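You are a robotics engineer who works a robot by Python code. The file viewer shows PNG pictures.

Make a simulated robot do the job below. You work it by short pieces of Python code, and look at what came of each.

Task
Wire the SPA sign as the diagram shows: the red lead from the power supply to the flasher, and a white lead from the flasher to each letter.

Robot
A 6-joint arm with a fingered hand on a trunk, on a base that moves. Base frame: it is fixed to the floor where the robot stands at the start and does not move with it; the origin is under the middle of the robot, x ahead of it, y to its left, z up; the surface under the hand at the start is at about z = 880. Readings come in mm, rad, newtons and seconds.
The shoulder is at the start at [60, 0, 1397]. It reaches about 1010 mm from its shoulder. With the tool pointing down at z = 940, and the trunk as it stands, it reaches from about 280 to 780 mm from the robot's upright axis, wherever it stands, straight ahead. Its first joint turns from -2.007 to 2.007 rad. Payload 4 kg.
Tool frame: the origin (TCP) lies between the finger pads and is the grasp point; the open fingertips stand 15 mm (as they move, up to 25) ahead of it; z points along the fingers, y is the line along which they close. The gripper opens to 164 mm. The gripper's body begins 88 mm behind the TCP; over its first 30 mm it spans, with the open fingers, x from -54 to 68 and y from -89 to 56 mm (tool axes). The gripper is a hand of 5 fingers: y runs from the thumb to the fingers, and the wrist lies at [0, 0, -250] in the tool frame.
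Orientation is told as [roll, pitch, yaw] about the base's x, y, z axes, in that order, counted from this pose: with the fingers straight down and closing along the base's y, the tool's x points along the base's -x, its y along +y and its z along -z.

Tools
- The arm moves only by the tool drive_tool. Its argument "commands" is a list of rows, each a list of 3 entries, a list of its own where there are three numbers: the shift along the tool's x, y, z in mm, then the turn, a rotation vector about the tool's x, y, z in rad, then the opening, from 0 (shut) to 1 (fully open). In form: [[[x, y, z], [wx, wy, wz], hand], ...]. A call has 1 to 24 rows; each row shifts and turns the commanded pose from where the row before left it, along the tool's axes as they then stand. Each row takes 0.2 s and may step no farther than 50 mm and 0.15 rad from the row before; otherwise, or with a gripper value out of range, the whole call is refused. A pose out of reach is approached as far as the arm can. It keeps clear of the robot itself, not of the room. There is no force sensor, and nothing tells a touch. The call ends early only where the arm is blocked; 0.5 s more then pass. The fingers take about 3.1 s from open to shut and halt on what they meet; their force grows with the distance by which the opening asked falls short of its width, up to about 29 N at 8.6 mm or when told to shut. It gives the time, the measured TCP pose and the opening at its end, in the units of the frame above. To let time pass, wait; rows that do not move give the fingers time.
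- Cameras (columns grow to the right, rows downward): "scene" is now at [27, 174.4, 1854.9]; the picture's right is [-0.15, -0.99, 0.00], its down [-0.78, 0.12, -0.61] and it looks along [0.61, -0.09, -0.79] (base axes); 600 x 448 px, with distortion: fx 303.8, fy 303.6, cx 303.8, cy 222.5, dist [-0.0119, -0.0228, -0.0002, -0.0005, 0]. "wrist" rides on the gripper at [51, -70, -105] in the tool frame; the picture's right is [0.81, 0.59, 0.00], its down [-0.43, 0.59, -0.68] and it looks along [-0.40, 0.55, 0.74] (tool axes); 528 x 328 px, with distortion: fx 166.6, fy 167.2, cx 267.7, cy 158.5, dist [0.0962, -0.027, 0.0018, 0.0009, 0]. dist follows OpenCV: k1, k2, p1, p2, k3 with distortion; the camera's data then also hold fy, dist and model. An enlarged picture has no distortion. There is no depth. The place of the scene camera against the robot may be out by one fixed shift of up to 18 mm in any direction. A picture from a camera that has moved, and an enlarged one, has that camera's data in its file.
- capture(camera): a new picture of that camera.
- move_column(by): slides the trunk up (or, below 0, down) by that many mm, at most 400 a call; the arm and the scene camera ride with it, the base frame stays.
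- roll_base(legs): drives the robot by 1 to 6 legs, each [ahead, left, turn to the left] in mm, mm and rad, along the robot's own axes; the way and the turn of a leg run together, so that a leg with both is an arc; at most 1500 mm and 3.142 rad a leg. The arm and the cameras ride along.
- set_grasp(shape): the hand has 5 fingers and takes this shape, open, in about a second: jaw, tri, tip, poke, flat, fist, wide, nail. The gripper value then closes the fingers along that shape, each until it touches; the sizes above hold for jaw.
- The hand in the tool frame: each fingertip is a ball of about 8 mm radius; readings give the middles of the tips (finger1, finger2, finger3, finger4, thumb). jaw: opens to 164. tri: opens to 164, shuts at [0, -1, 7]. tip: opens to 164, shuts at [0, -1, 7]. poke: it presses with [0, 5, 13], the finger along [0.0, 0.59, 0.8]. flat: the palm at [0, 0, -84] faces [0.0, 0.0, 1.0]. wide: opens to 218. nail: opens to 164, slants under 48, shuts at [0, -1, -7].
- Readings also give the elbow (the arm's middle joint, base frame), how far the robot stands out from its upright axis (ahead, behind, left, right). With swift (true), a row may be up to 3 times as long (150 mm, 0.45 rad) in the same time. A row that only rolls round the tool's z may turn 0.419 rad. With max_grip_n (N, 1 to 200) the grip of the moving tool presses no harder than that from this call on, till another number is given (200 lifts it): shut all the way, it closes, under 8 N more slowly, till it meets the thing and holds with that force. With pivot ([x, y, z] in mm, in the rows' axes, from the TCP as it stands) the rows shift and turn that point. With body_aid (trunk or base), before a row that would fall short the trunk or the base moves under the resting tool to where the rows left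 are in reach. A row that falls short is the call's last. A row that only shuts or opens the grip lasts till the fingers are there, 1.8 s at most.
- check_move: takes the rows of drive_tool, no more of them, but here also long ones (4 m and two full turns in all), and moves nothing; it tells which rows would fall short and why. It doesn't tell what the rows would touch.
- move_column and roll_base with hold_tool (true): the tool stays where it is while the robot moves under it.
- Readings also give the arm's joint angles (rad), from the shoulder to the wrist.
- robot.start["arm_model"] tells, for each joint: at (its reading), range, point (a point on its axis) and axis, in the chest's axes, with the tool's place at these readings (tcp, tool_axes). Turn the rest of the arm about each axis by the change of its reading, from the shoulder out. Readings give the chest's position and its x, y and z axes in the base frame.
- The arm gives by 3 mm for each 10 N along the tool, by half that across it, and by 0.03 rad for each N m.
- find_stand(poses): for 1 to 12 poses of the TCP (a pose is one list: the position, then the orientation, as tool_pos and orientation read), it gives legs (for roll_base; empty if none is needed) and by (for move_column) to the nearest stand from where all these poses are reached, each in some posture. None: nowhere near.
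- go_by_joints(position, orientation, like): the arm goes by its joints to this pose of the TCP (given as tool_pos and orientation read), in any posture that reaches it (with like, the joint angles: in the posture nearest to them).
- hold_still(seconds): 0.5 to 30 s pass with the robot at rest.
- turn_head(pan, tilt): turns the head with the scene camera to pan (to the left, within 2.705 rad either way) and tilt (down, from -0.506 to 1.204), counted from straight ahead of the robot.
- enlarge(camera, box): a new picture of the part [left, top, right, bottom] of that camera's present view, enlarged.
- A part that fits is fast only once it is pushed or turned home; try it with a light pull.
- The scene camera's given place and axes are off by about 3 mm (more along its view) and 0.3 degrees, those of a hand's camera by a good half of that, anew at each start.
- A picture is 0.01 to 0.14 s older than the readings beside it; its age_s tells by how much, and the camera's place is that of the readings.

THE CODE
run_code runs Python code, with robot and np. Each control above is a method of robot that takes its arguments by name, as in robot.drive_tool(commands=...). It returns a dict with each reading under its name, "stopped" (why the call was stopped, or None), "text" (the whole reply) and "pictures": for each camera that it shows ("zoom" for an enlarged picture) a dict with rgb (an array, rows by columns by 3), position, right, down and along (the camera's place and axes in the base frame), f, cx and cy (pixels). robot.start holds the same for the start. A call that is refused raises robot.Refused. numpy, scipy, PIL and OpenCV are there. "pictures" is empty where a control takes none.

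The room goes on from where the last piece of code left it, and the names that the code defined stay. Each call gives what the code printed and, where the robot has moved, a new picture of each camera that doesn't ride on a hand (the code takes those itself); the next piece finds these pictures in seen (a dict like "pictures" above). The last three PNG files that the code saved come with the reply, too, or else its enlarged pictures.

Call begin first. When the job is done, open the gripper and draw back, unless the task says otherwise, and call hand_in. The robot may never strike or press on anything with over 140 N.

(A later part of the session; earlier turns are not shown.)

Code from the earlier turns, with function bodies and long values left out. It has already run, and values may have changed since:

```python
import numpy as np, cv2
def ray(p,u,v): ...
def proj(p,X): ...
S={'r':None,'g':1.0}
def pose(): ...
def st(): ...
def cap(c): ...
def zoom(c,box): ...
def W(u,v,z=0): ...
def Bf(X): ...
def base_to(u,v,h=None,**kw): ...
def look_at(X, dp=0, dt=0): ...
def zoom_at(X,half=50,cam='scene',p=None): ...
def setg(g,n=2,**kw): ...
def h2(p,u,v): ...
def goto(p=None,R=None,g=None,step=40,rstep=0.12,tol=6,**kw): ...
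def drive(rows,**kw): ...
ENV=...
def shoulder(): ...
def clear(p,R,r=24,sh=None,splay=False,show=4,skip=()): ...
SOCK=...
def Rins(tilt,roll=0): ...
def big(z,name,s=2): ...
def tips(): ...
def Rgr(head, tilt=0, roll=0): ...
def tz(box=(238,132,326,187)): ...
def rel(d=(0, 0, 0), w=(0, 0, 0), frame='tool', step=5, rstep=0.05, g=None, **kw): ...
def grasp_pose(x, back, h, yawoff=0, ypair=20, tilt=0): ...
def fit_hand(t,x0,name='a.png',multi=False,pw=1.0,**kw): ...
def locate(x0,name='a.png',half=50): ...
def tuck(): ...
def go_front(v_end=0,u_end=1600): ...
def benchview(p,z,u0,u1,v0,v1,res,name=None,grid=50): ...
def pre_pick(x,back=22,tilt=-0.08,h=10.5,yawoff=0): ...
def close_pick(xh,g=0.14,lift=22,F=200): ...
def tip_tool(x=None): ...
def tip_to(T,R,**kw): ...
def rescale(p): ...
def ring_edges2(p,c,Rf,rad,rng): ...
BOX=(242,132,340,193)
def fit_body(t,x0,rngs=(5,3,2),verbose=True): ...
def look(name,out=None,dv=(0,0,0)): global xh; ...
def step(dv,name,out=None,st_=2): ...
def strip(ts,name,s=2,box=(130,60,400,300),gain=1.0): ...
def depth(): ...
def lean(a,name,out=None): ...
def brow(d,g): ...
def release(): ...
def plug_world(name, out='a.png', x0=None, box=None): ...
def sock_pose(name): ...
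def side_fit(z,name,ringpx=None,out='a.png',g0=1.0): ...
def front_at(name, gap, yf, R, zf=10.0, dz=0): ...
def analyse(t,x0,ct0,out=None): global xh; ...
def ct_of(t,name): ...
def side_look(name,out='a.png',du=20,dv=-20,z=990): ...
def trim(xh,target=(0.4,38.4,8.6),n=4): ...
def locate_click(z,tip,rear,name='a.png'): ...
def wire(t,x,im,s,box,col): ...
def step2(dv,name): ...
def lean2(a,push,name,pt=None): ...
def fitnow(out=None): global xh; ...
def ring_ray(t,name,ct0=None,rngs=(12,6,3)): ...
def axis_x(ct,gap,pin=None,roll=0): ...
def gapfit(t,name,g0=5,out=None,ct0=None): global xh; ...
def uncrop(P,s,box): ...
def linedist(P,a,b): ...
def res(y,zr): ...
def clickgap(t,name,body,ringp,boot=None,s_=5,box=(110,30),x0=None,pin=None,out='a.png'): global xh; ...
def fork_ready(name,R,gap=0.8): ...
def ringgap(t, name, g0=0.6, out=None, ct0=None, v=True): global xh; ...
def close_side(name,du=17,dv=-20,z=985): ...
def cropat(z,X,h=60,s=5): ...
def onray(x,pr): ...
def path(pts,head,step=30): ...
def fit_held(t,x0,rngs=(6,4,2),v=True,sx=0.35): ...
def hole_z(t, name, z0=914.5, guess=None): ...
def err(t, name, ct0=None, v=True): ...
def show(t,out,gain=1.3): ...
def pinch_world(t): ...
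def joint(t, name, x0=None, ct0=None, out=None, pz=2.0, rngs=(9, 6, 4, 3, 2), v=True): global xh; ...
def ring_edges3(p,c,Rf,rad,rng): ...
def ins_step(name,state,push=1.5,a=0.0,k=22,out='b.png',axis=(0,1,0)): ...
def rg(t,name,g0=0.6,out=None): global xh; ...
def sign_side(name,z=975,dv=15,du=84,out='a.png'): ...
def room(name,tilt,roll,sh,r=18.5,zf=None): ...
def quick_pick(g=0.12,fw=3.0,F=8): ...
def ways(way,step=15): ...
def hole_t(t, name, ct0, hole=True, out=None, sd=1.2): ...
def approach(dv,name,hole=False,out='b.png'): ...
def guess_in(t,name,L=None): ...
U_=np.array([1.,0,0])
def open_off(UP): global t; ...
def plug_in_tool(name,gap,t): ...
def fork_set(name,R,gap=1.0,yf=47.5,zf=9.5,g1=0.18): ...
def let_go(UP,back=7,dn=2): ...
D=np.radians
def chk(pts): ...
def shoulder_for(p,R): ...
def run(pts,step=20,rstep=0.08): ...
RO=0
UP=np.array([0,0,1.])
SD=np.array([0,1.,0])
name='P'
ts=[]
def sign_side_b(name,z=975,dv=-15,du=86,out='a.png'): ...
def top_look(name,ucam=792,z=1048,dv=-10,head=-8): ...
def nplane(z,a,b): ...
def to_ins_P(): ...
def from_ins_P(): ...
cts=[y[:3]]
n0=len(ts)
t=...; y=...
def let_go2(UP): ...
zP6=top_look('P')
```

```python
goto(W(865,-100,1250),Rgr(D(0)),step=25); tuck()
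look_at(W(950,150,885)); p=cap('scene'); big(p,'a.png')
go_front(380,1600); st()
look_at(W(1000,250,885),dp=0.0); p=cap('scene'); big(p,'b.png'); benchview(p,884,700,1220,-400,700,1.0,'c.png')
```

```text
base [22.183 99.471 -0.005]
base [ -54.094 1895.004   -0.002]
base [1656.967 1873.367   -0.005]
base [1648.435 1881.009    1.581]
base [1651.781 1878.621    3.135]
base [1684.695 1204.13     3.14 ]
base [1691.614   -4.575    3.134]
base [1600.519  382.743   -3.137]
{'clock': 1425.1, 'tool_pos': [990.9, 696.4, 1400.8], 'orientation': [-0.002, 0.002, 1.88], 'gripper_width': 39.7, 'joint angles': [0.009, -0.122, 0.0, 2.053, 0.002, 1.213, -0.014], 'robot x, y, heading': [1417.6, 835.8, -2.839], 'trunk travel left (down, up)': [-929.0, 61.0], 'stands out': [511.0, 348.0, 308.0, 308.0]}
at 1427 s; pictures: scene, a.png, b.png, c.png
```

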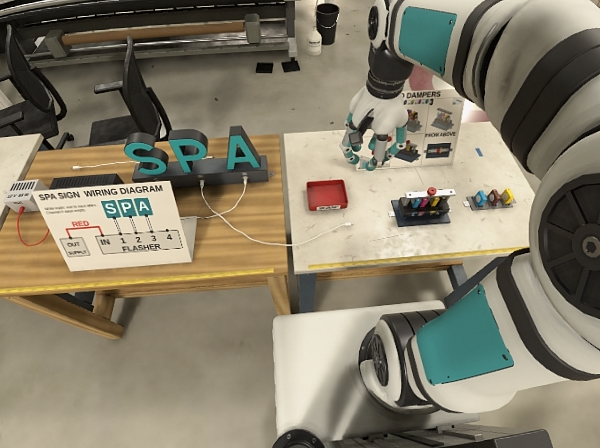

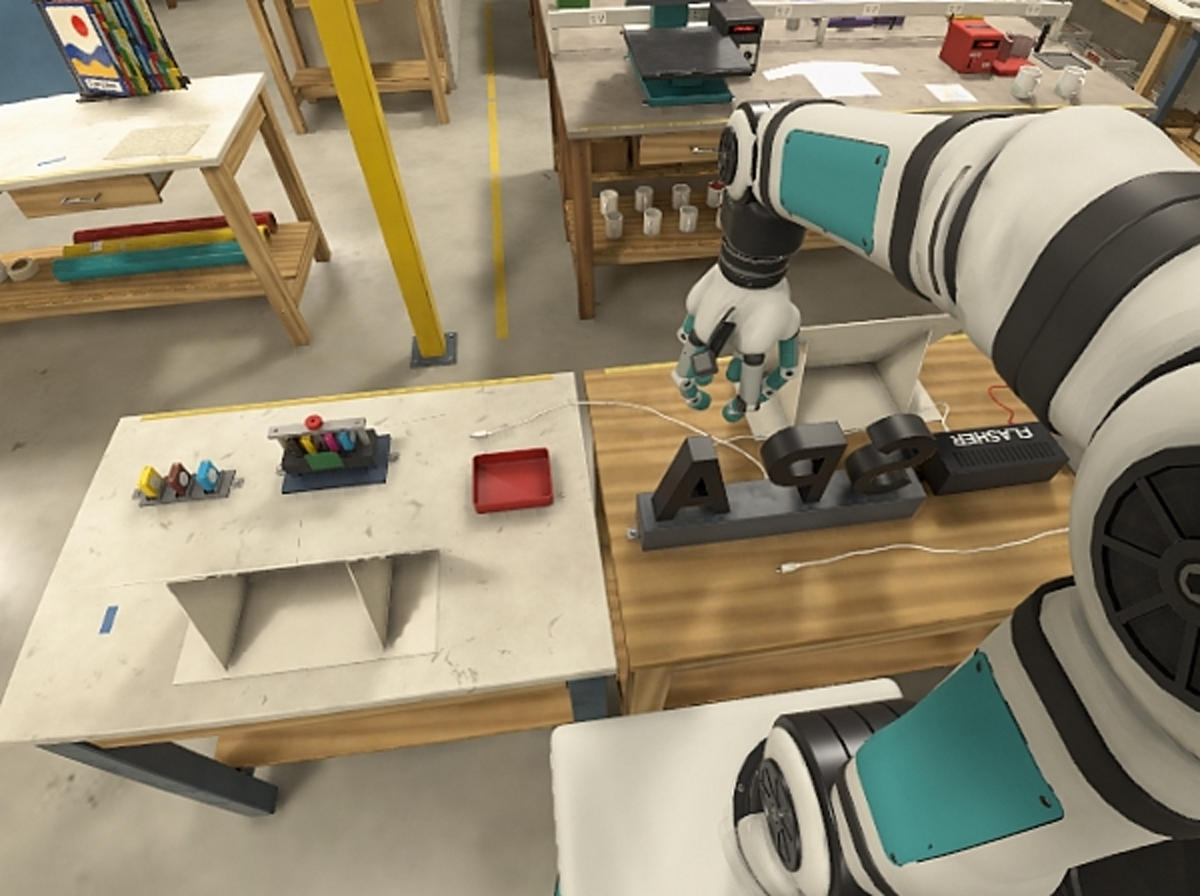

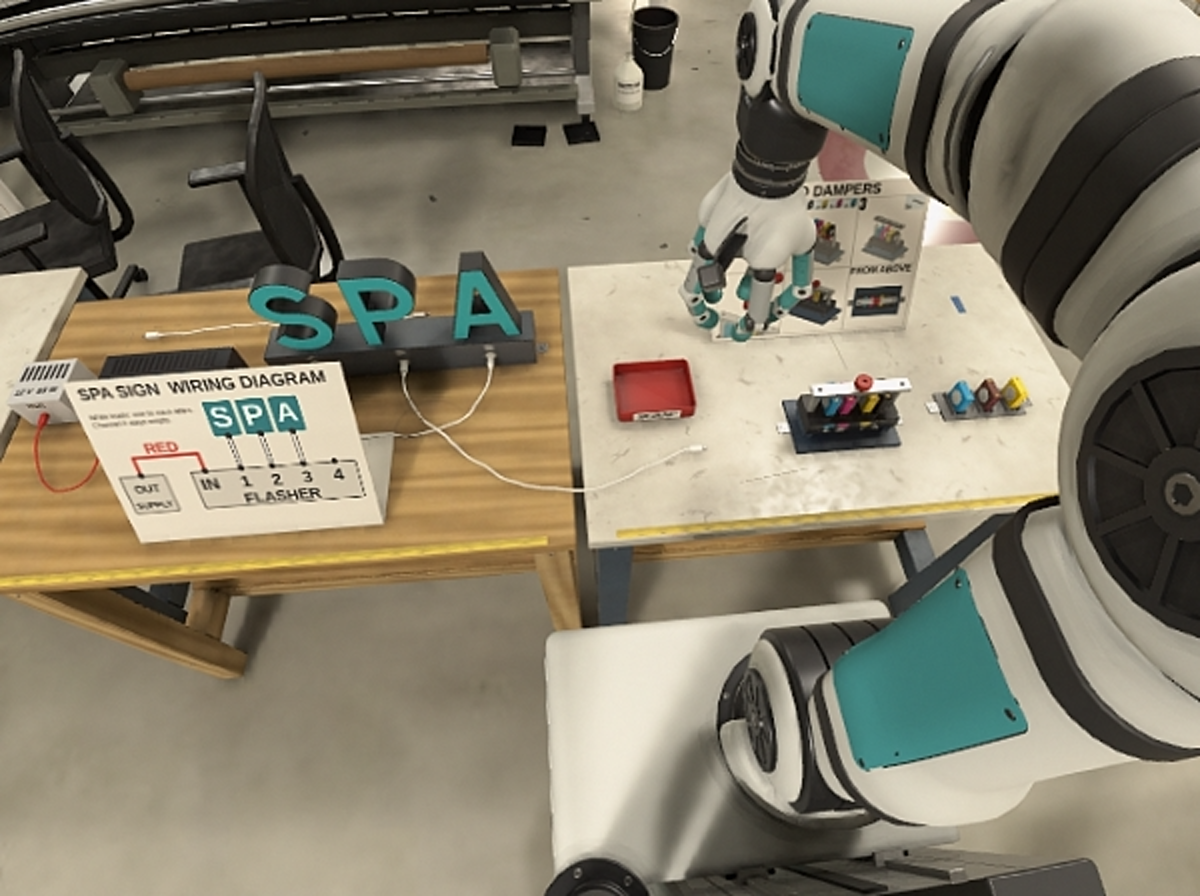

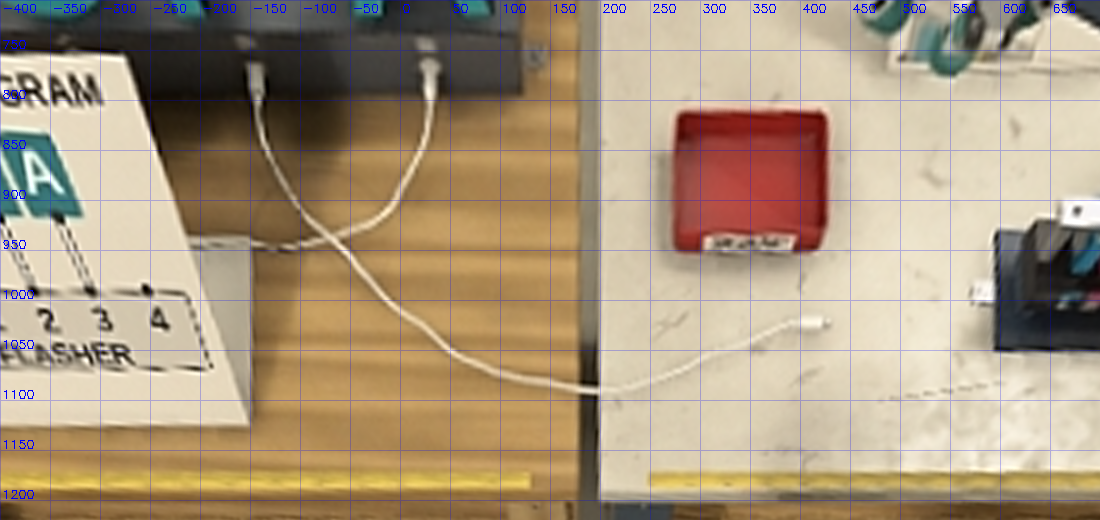

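```python
ENV['tray']=((810,276,880),(946,430,912)); ENV['fixture']=((925,575,880),(1050,800,1000))
x=np.array([1020,428,D(88)])
setg(0.27,max_grip_n=200)
p,R=grasp_pose(x,19,200,tilt=-0.1); goto(p,R,step=30,rstep=0.12)
p,R=grasp_pose(x,19,55,tilt=-0.1); print(clear(Bf(p),R,31,shoulder())); goto(p,R,step=20)
x=locate(x); w=cap('wrist'); big(w,'b.png'); st()
```

```text
[('tray', 'f1', 40.0), ('fixture', 'f2', 123.6), ('table', 'th', 145.7), ('letters', 'cam', 261.7)]
plug [1020.418  431.407    1.582] 0.86 (91, 0.008939035156226717)
{'clock': 1434.0, 'tool_pos': [858.8, 674.2, 943.4], 'orientation': [-0.098, 0.003, 0.258], 'gripper_width': 45.0, 'joint angles': [0.086, 1.03, 0.0, 1.702, 0.248, 0.421, 1.306], 'robot x, y, heading': [1417.6, 835.8, -2.839], 'trunk travel left (down, up)': [-929.0, 61.0], 'stands out': [658.0, 348.0, 308.0, 308.0]}
at 1434 s; pictures: scene, a.png, b.png
```

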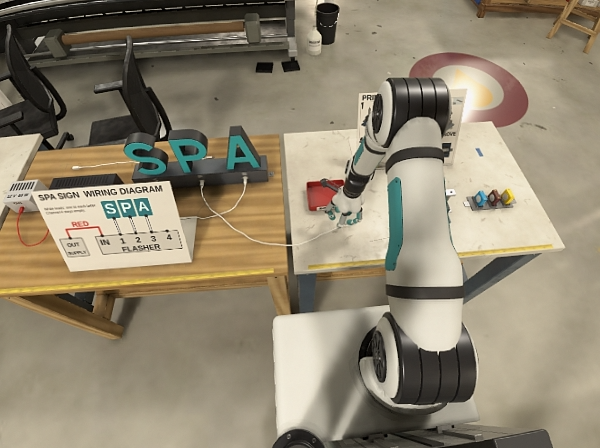

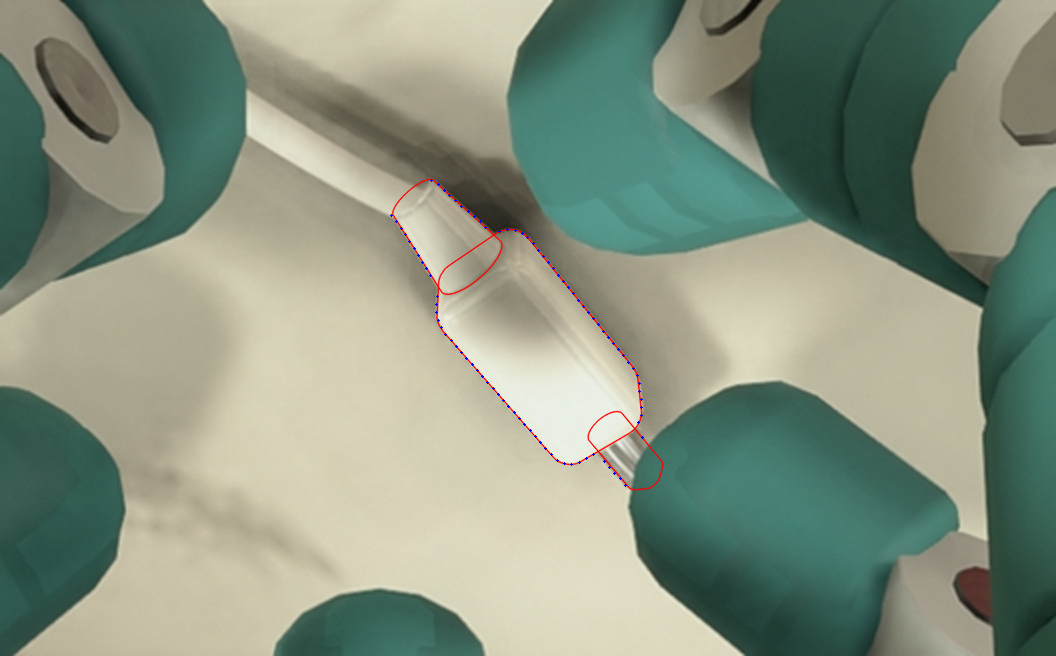

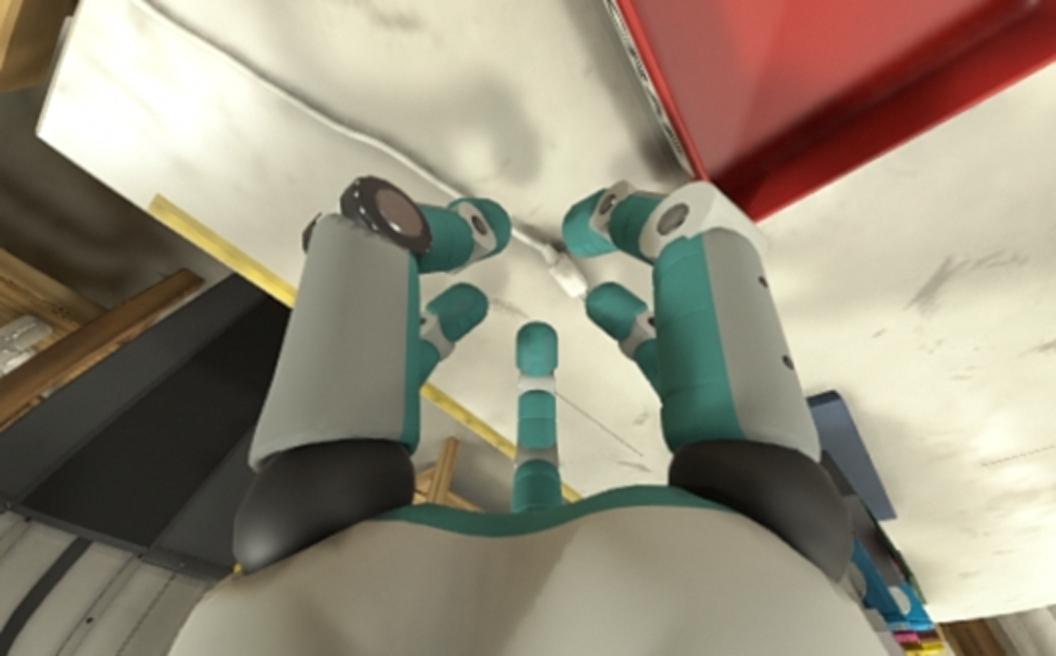

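```python
PINCH=np.array([0.6,18,11.])
xt,xh=pre_pick(x,back=19.5,tilt=-0.1,h=11); xh=trim(xh,(0.4,39,8.6))
t=tz(); xh=fit_hand(t,xh,'a.png',pw=0.05); tips()
```

```text
clear [('tray', 'f1', 18.8), ('fixture', 'palm', 117.2), ('sign', 'cam', 260.1), ('letters', 'cam', 265.3)]
plug [1019.005  431.836    1.579] 0.72 (82, 0.043223081157559996)
in hand [-1.071 39.717 22.974 -0.003 -0.107  0.003] tip [-1.04  48.886 21.992] 97 (107, 0.22330157484009266)
rel [-1.559 40.883 24.629 -0.007 -0.1    0.   ] (109, 0.4604300656111741)
w 45.0 tips [[29.1, -9.4, 6.1], [17.7, 25.4, 7.5], [-16.7, 23.9, 5.5], [-29.4, -9.1, 5.8], [0.3, -30.6, 7.5]] tcp [1021.5  393.   898.7]
in hand [ 0.807 39.573  8.005 -0.007 -0.112  0.004] tip [ 0.873 48.737  6.975] 124 (130, 0.16859387406609896)
w 45.0 tips [[29.1, -9.4, 6.1], [17.7, 25.4, 7.5], [-16.7, 23.9, 5.5], [-29.4, -9.1, 5.8], [0.3, -30.6, 7.5]] tcp [1021.5  393.   898.7]
in hand [ 0.821 39.537  7.971 -0.007 -0.112  0.002] tip [ 0.884 48.7    6.944] 122 (130, 0.18044060198577203)
w 45.0 tips [[29.1, -9.4, 6.1], [17.7, 25.4, 7.5], [-16.7, 23.9, 5.5], [-29.4, -9.1, 5.8], [0.3, -30.6, 7.5]] tcp [1021.5  393.   898.7]
at 1437 s; pictures: scene, a.png
```

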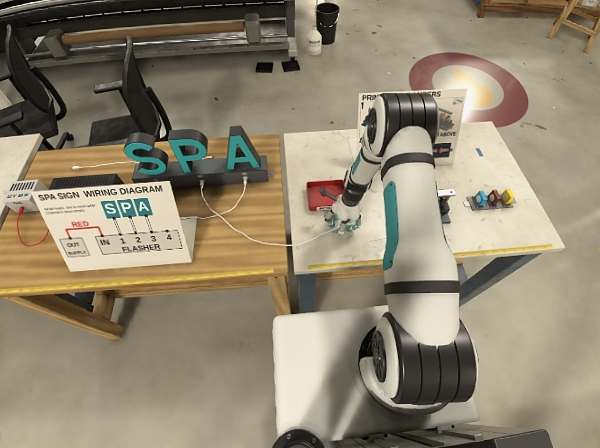

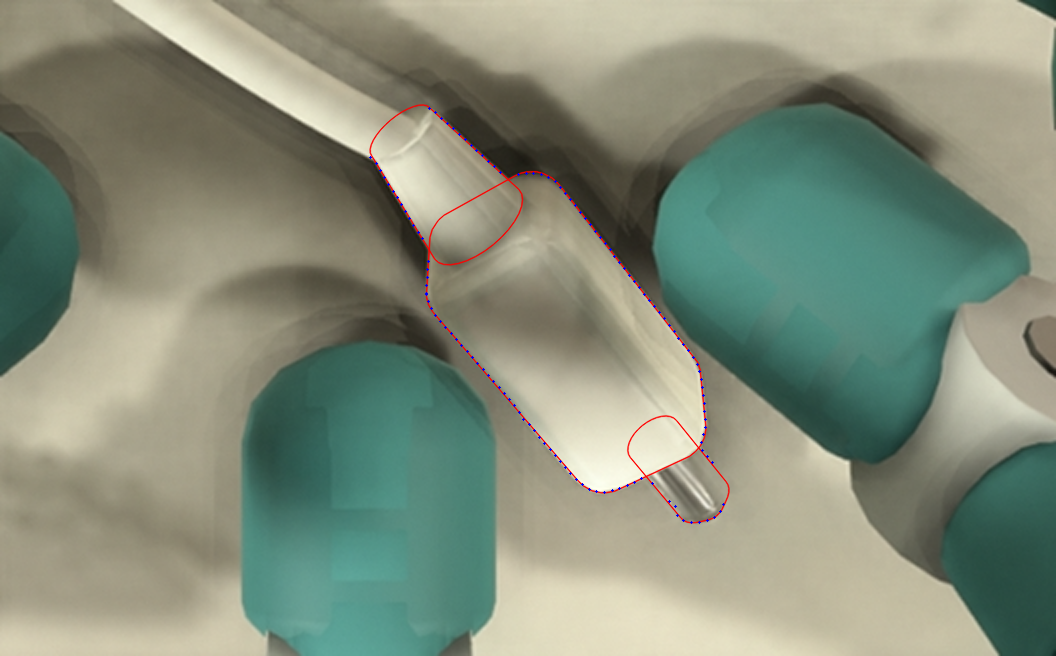

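```python
rel((0.3,0.6,-0.6),step=3); t=tz(); xh=fit_hand(t,xh,None,pw=0.05)
xh=close_pick(xh,g=0.12,lift=22,F=3)
```

```text
in hand [ 0.016 39.131  8.284 -0.008 -0.113 -0.002] tip [ 0.091 48.294  7.245] 119 (129, 0.20733725226464966)
w 22.3 tips [[14.7, -5.6, 3.8], [11.3, 13.2, 6.8], [-11.7, 13.2, 6.1], [-14.7, -4.6, 4.5], [0.2, -16.1, 5.5]] tcp [1020.   392.8  899.9]
in hand [ 1.478 30.711  7.833  0.022 -0.01   0.135] tip [ 1.271 39.93   7.74 ] 54 (58, 0.16533273249517)
w 19.6 tips [[16.8, -5.2, 6.4], [12.0, 15.8, 7.8], [-11.8, 15.4, 8.2], [-16.9, -6.3, 6.5], [0.2, -18.7, 7.3]] tcp [1019.   393.   922.6]
in hand [-0.417 36.244 11.681  0.031 -0.094  0.038] tip [-0.699 45.421 10.819] 55 (73, 0.26713706200649334)
at 1441 s; pictures: scene, b.png, c.png
```

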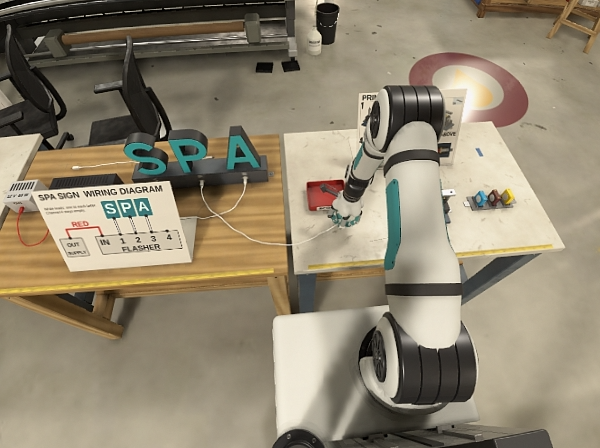

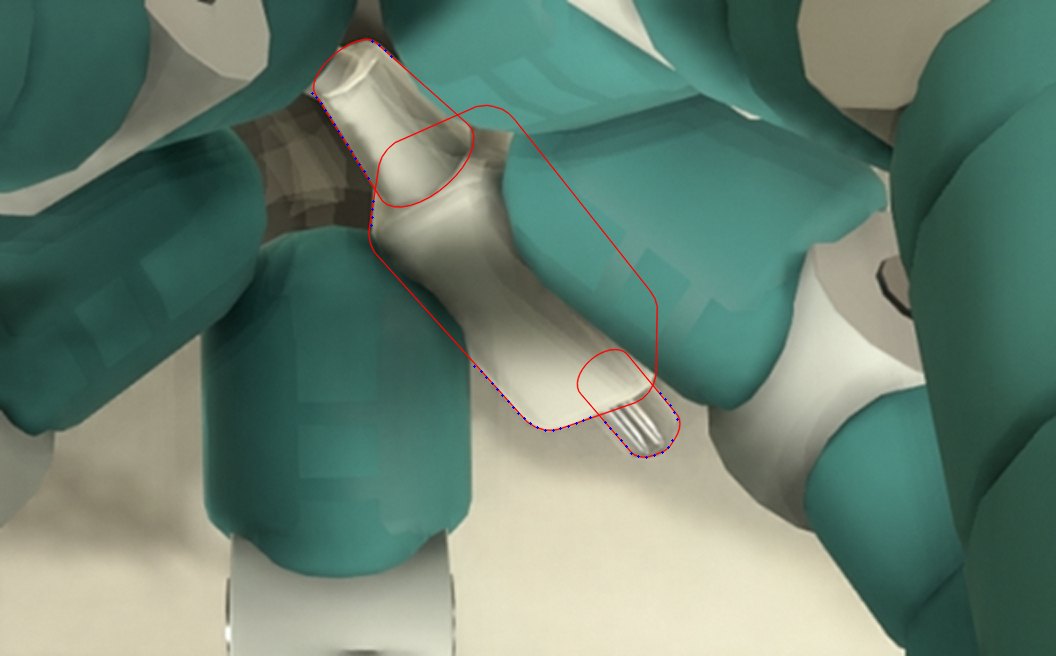

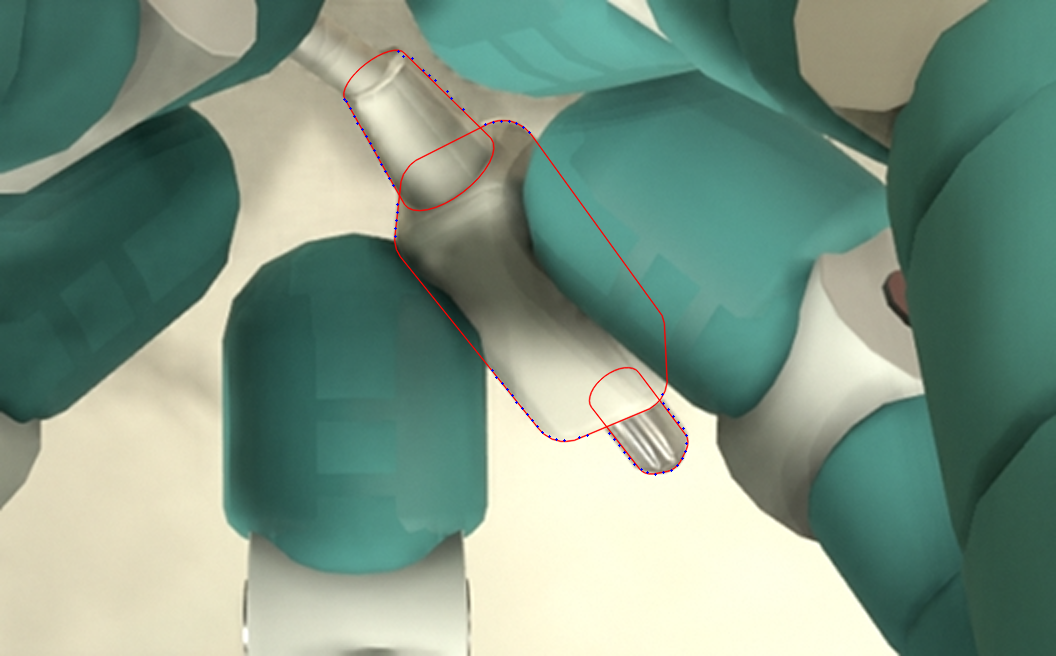

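```python
t=tz(BOX); xh=fit_held(t,xh)
run([((1020,375,1000),Rgr(D(95),0.0)),((1010,280,1130),Rgr(D(115),0.1))],step=18); x_=fit_held(tz(BOX),xh)
base_to(1610,50,np.pi,hold_tool=True)
pts=[((985,160,1290),Rgr(D(145),0.3)),((940,30,1430),Rgr(D(170),0.55)),((885,-80,1510),Rgr(D(180),0.75))]
chk(pts); run(pts,step=18); t=tz(BOX); x_=fit_held(t,xh); tips(); big(t,'a.png')
look_at(W(880,-100,1100)); p=cap('scene'); big(p,'b.png')
```

```text
held [-0.052 35.404 10.888  0.035 -0.084  0.01 ] tip [-0.377 44.587 10.112] (66, 0.19598647540252498)
held [ 0.351 34.673 10.886  0.005 -0.063 -0.002] tip [ 0.308 43.876 10.308] (50, 0.2032212311621268)
base [1608.326   44.754   -3.136]
(985, 160, 1290) (525, 'j6', 0.73)
(940, 30, 1430) (540, 'j6', 0.7)
(885, -80, 1510) (587, 'j6', 0.64)
every row is in reach
fingertips at the last pose, as now bent (base frame): [[874.0, 165.0, 1502.0], [858.0, 167.0, 1515.0], [851.0, 188.0, 1515.0], [864.0, 198.0, 1501.0], [878.0, 184.0, 1493.0]] 5
held [ 1.31  32.309  8.308  0.032  0.012 -0.111] tip [ 1.013 41.525  8.421] (60, 0.13075519663337512)
w 20.2 tips [[16.8, -5.2, 6.4], [11.6, 13.8, 6.3], [-10.6, 14.0, 5.6], [-16.9, -6.3, 6.5], [-0.3, -17.6, 5.8]] tcp [ 884.9  -81.4 1511.7]
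at 1464 s; pictures: scene, a.png, b.png
```

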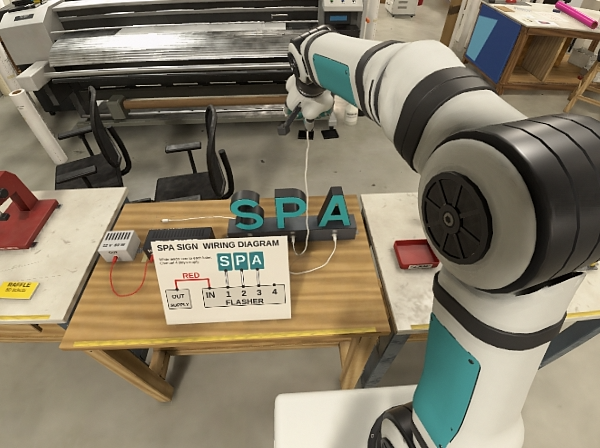

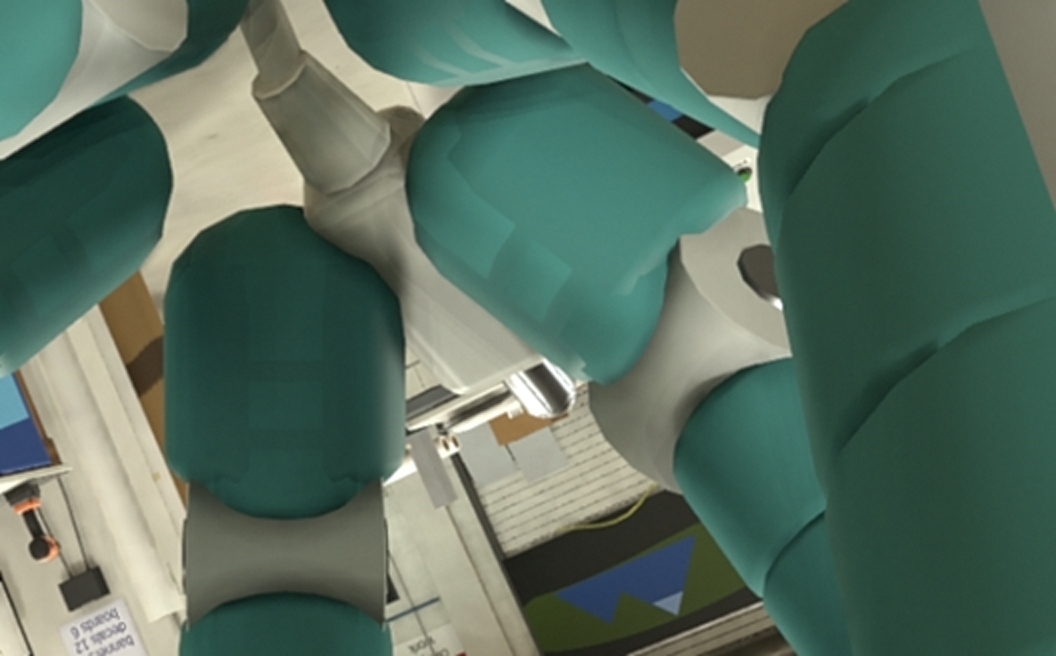

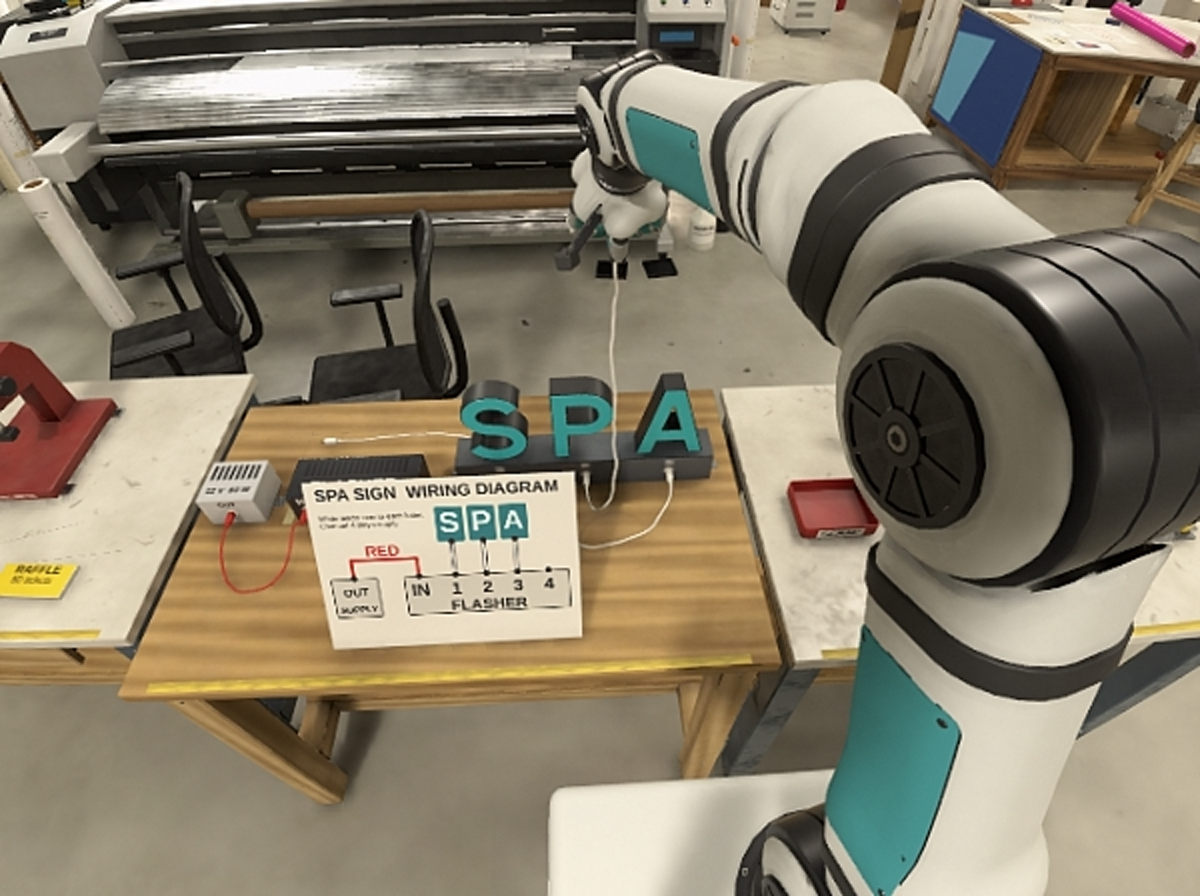

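```python
base_to(1600,-330,np.pi,hold_tool=True)
pts=[((895,-200,1440),Rgr(D(180),0.6)),((895,-330,1360),Rgr(D(180),0.45)),((890,-450,1270),Rgr(D(180),0.25))]
chk(pts); run(pts,step=18); x_=fit_held(tz(BOX),x_)
look_at(W(880,-350,1000)); p=cap('scene'); big(p,'c.png')
base_to(1600,-780,np.pi,hold_tool=True)
run([((880,-575,1180),Rins(0,0))],step=15); t=tz(BOX); x_=fit_held(t,x_); tips(); w=cap('wrist'); big(w,'a.png')
look_at(W(880,-500,950)); z=zoom_at(W(900,-520,950),70); big(z,'b.png')
for ro in (0.25,0.3,0.33,0.38): print(ro,room('c2',0.22,ro,shoulder()))
```

```text
base [1602.653 -328.952   -3.141]
(895, -200, 1440) (577, 'j6', 0.68)
(895, -330, 1360) (571, 'j6', 0.69)
(890, -450, 1270) (614, 'j6', 0.83)
every row is in reach
fingertips at the last pose, as now bent (base frame): [[992.0, -185.0, 1262.0], [971.0, -185.0, 1266.0], [965.0, -164.0, 1266.0], [982.0, -152.0, 1261.0], [999.0, -165.0, 1259.0]] 3
held [ 0.483 34.227 10.647  0.012 -0.031 -0.007] tip [ 0.368 43.443 10.364] (59, 0.1825259831211476)
base [1598.873 -783.684    3.138]
held [ 1.063 34.138 10.608 -0.024 -0.037 -0.024] tip [ 1.284 43.351 10.265] (60, 0.18353709252528339)
w 20.2 tips [[16.8, -5.2, 6.4], [10.6, 14.1, 5.6], [-10.9, 15.1, 7.3], [-16.9, -6.3, 6.5], [-0.3, -17.6, 5.8]] tcp [ 879.2 -576.4 1179.9]
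0.25 (36.5, [('foot', 'th', 17.1), ('table', 'f1', 18.2), ('card', 'wrist', 18.7)])
0.3 (37.0, [('table', 'f1', 17.0), ('foot', 'th', 17.1), ('card', 'wrist', 29.7)])
0.33 (37.0, [('table', 'f1', 16.2), ('foot', 'th', 17.2), ('card', 'wrist', 36.4)])
0.38 (37.5, [('table', 'f1', 15.0), ('foot', 'th', 17.3), ('card', 'wrist', 47.7)])
at 1495 s; pictures: scene, c.png, a.png, b.png
```

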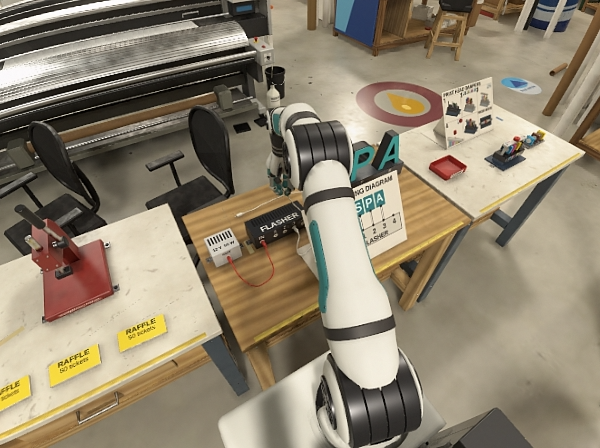

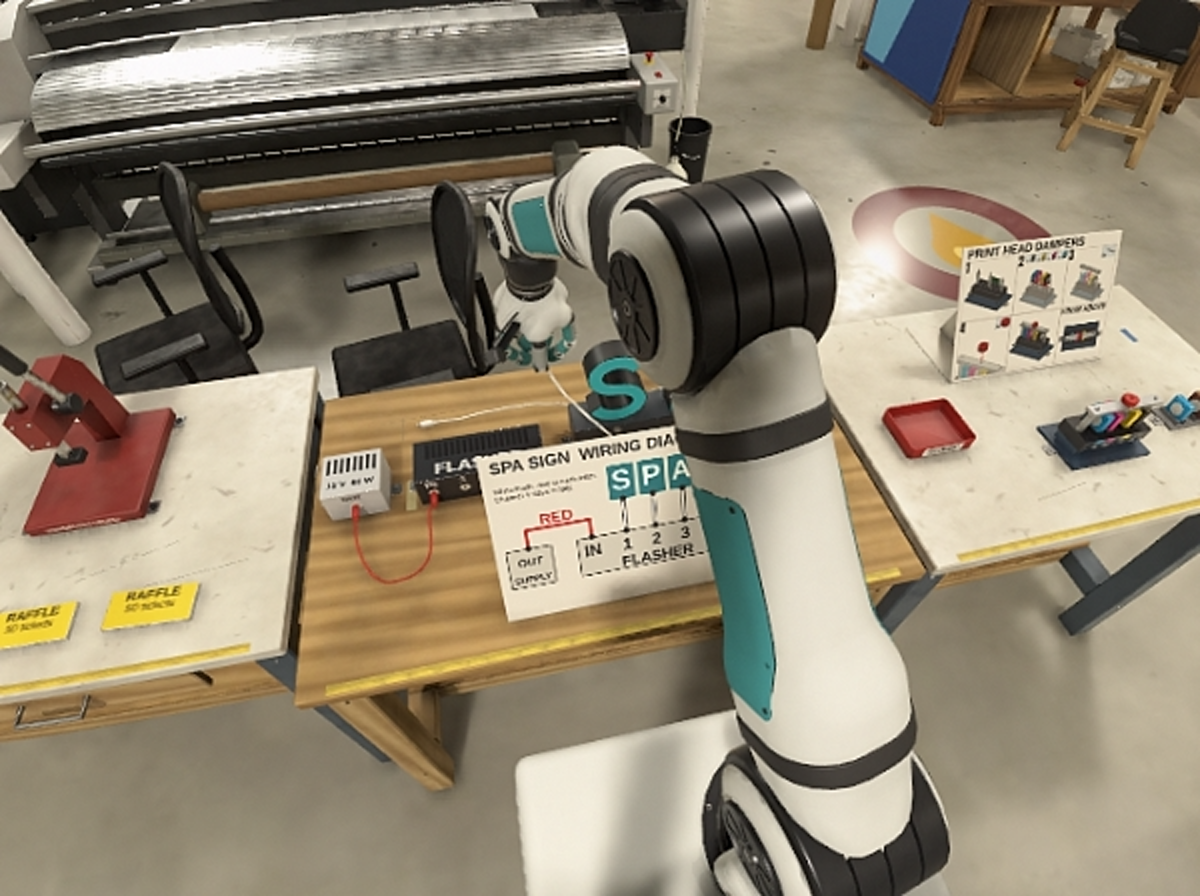

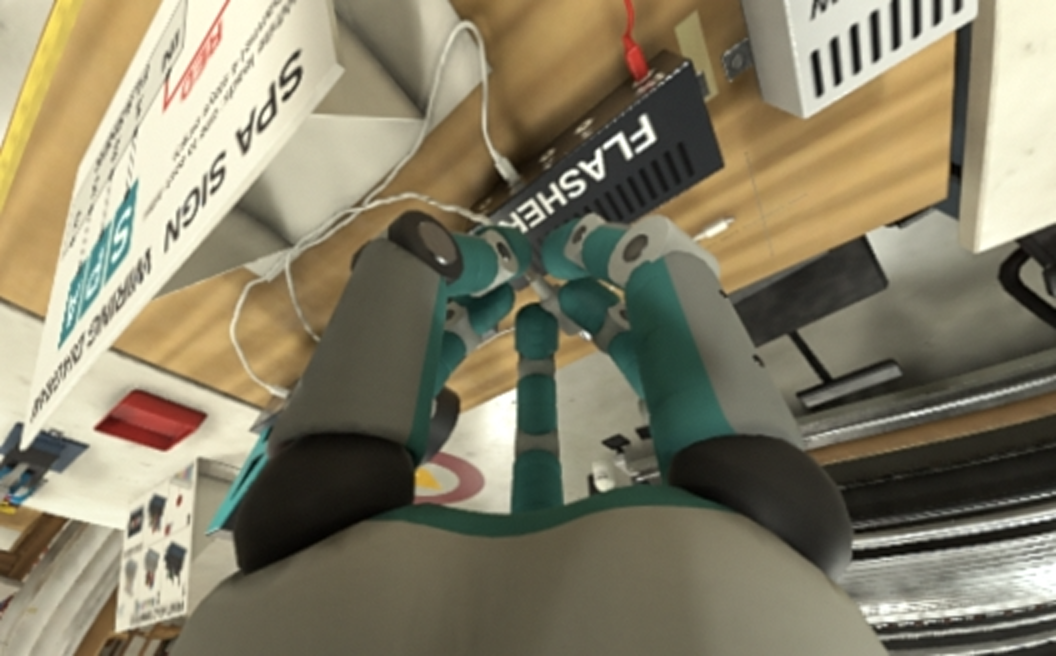

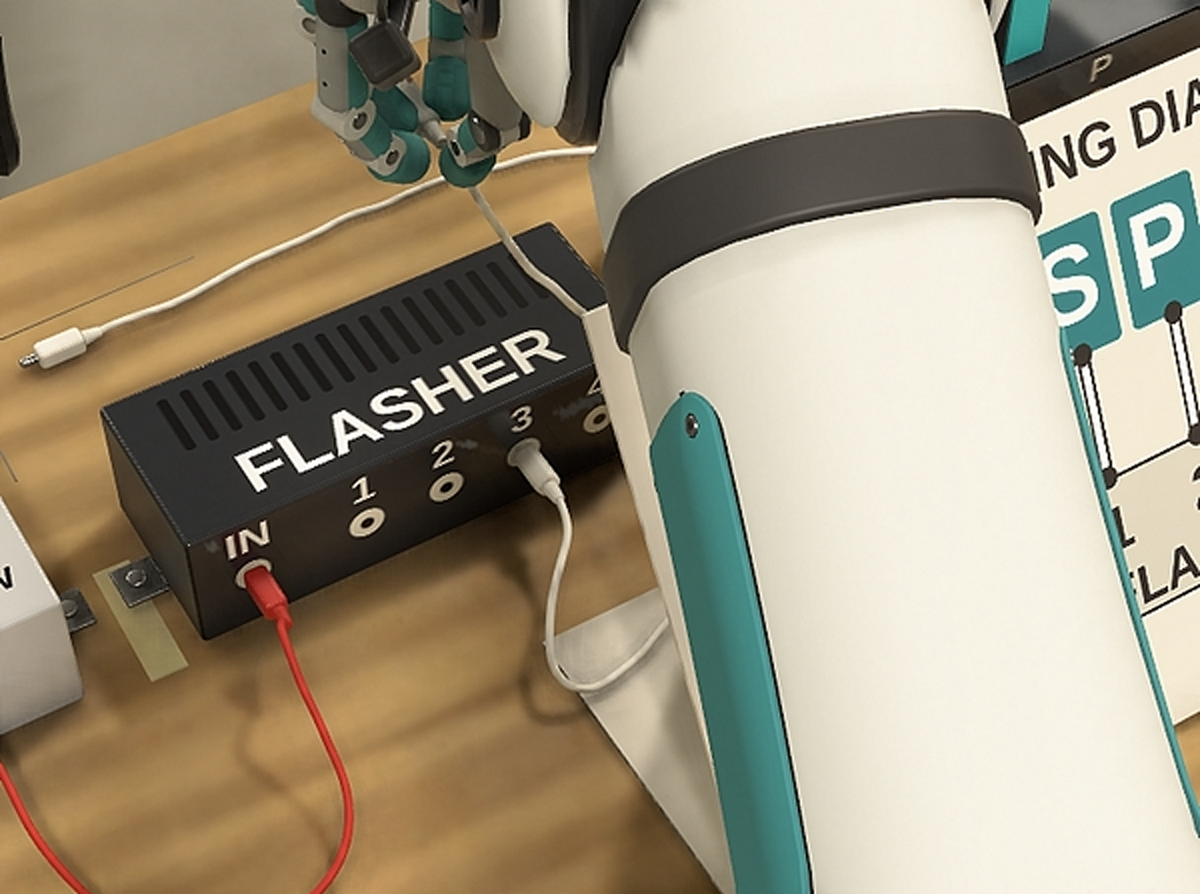

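```python
def tri_poly(pa,A_,pb,B_,off=np.zeros(3),zr=(880,1000)):
    B_=np.array(B_,float); dense=np.vstack([np.linspace(B_[i],B_[i+1],30) for i in range(len(B_)-1)]); out=[]
    for q in A_:
        o,w_=ray(*h2(pa,*q)); o=o+off; zs=np.arange(zr[0],zr[1],0.5); P=o+np.outer((zs-o[2])/w_[2],w_)
        m=(proj(pb,P)+0.5)*2-0.5; d=np.linalg.norm(m[:,None]-dense[None],axis=2).min(1)
        loc=[i for i in range(len(d)) if d[i]<2.5 and (i==0 or d[i]<=d[i-1]) and (i==len(d)-1 or d[i]<=d[i+1])]
        c=[]; 
        for i in loc:
            if not c or abs(zs[i]-c[-1][2])>5: c.append(Bf(P[i]).round(0))
        out.append(c); print(q,c)
    return out
o,w_=ray(*h2(z,446,486)); X=W(*SOCK['c2']); off=X-(o+w_*((X-o)@w_)/(w_@w_)); print(Bf(off))
out=tri_poly(z,[(557,497),(567,530),(560,575),(549,620),(549,655),(563,680),(590,689),(625,672),(665,625)],w,[(500,160),(487,135),(485,100),(486,65),(478,35),(466,23),(452,35),(438,70),(428,110),(415,148),(385,182),(360,205)],off)
```

```text
[-4.494  6.071  5.579]
(557, 497) [array([ 870., -524.,  900.]), array([ 874., -526.,  906.]), array([ 879., -529.,  912.]), array([ 883., -531.,  918.]), array([ 888., -533.,  925.]), array([ 892., -536.,  930.]), array([ 896., -538.,  936.]), array([ 901., -541.,  942.]), array([ 905., -543.,  948.])]
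(567, 530) [array([ 876., -522.,  880.]), array([ 880., -524.,  886.]), array([ 885., -527.,  892.]), array([ 889., -529.,  898.]), array([ 894., -532.,  904.]), array([ 899., -535.,  912.]), array([ 903., -537.,  918.])]
(560, 575) [array([ 920., -551.,  910.]), array([ 964., -576.,  977.])]
(549, 620) [array([ 936., -566.,  905.]), array([ 940., -568.,  910.]), array([ 943., -570.,  916.]), array([ 950., -574.,  927.]), array([ 959., -579.,  940.])]
(549, 655) [array([ 955., -577.,  907.])]
(563, 680) [array([ 953., -569.,  880.]), array([ 958., -572.,  888.])]
(590, 689) [array([ 968., -563.,  886.])]
(625, 672) [array([ 967., -543.,  884.])]
(665, 625) [array([ 955., -514.,  886.])]
at 1495 s; pictures: none, as the robot has not moved
```

```python
name='c2'; RO=0.3; UP=np.array([0,-np.sin(RO),np.cos(RO)]); SD=np.array([0,np.cos(RO),np.sin(RO)]); S['roll']=-RO; ts=[]; xh=x_
way=[(880,-590,1150,0,0.2),(885,-590,1090,0.05,RO),(895,-585,1020,0.1,RO),(905,-580,965,0.17,RO)]
for q in way: print(clear(q[:3],Rins(q[3],q[4]),20,shoulder(),show=3))
ways(way); t=tz(BOX); xh=fit_held(t,xh); w=cap('wrist'); big(w,'c.png')
R=Rins(0.21,RO); c=np.array(SOCK[name]); T=c+[11,0,0]; print(clear(Bf(W(*T)-R@tip_tool()),R,19,shoulder()))
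tip_to(T,R,step=6,rstep=0.04); t=tz(BOX); ts.append(t); xh=fit_held(t,xh); S['ct']=ct_of(t,name); show(t,'b.png'); tips()
z=zoom_at(W(900,-560,930),40); big(z,'a.png')
```

```text
[('card', 'th', 51.6), ('flasher', 'f2', 183.0), ('letters', 'f3', 213.8)]
[('card', 'th', 40.3), ('flasher', 'f2', 123.7), ('table', 'f1', 188.9)]
[('card', 'palm', 30.7), ('flasher', 'f2', 59.9), ('table', 'f1', 118.6)]
[('flasher', 'f2', 27.3), ('card', 'palm', 39.1), ('table', 'f1', 63.3)]
held [ 0.731 33.942 10.274 -0.003 -0.051  0.007] tip [ 0.755 43.151  9.801] (54, 0.20127382955359088)
[('flasher', 'f2', 13.6), ('table', 'f1', 14.2), ('foot', 'th', 15.3), ('card', 'wrist', 27.5)]
held [ 0.982 33.602  9.963 -0.002 -0.029  0.02 ] tip [ 1.001 42.819  9.693] (57, 0.20486387216809276)
w 20.2 tips [[16.8, -5.2, 6.4], [11.2, 15.2, 5.2], [-11.0, 14.3, 5.4], [-16.9, -6.3, 6.5], [-0.3, -17.6, 5.8]] tcp [ 903.3 -570.8  914. ]
at 1502 s; pictures: scene, c.png, b.png, a.png
```

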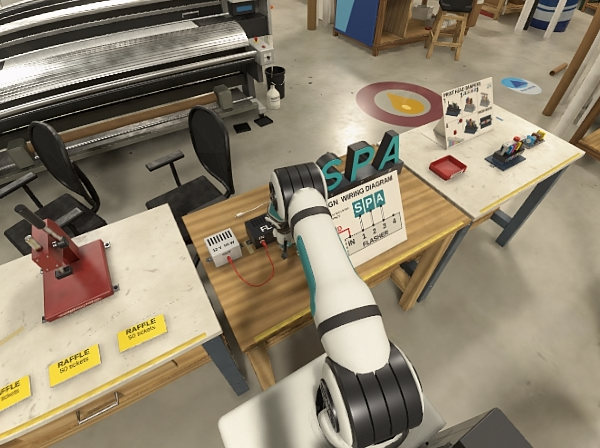

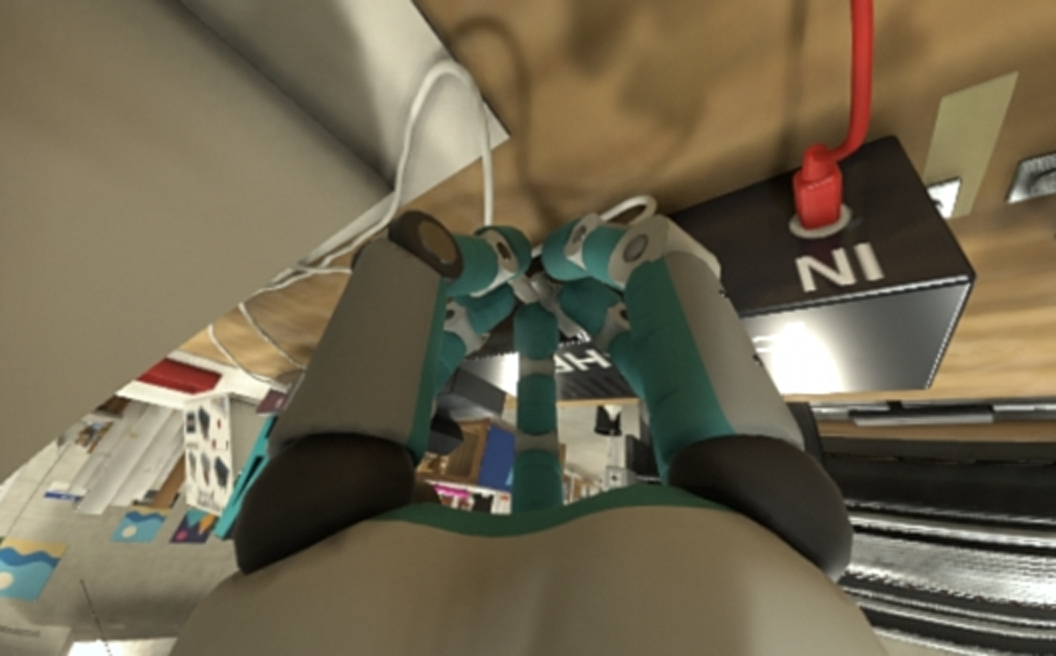

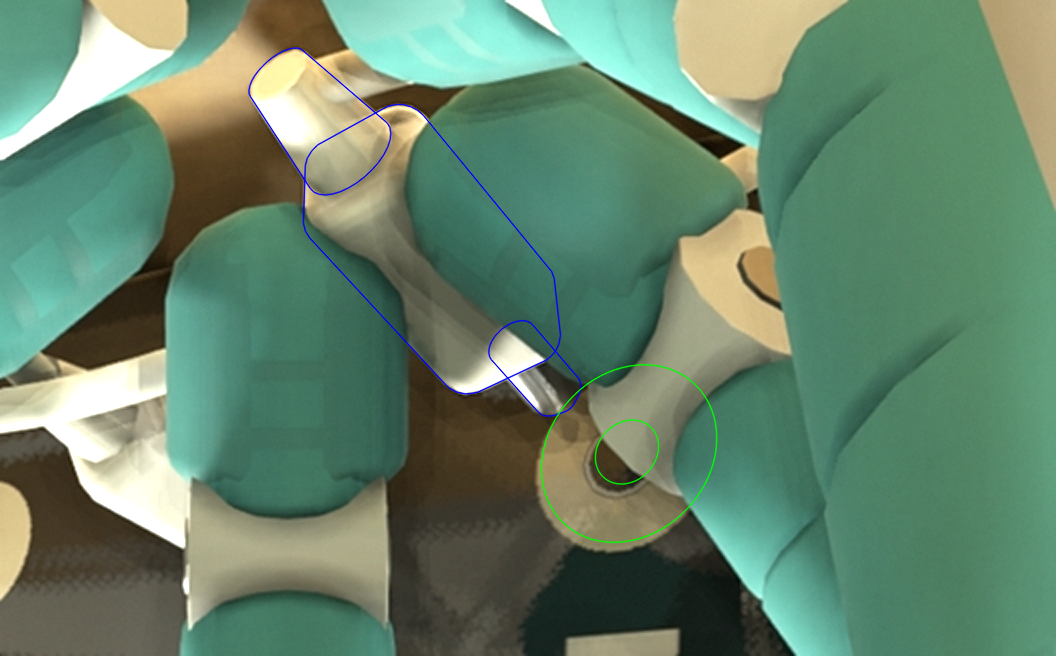

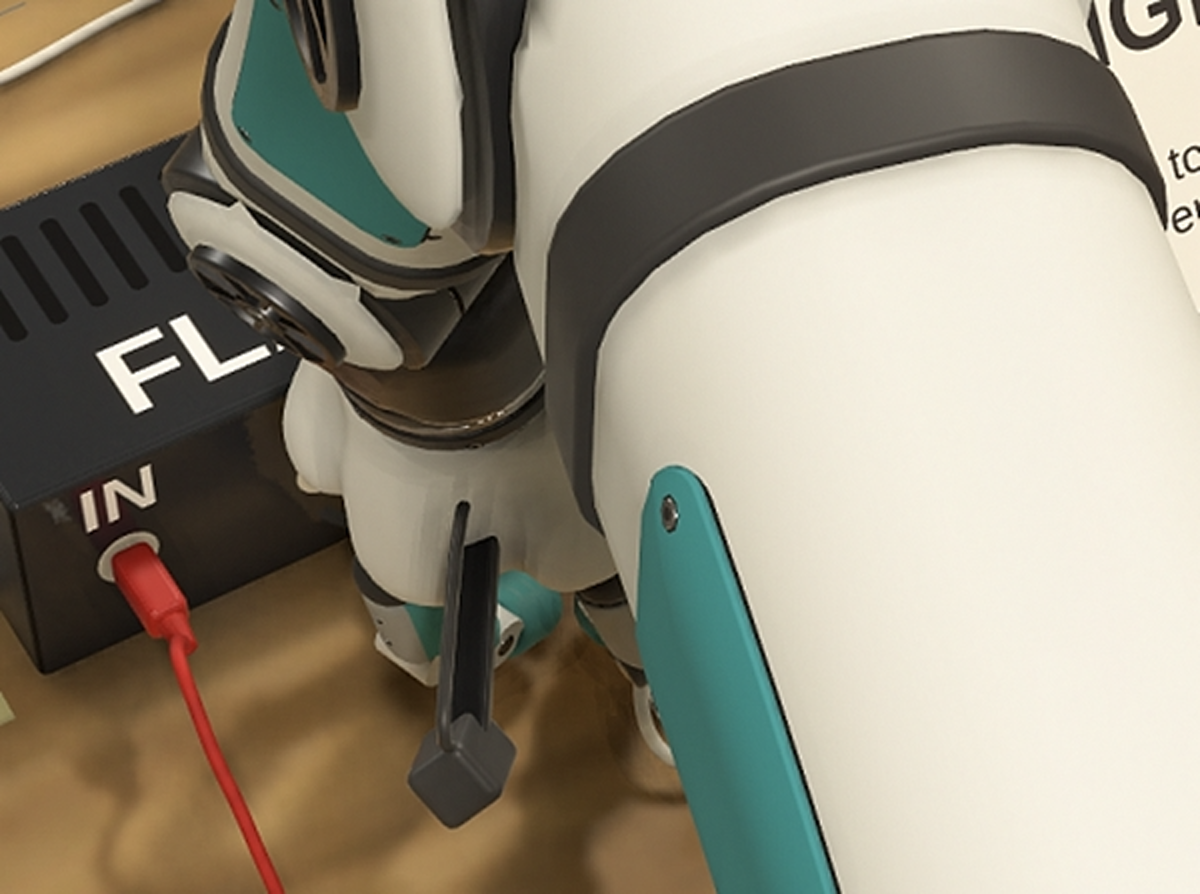

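```python
w=cap('wrist'); big(w,'a.png'); z=zoom('wrist',(160,70,400,219)); big(z,'b.png')
```

```text
at 1502 s; pictures: a.png, b.png
```

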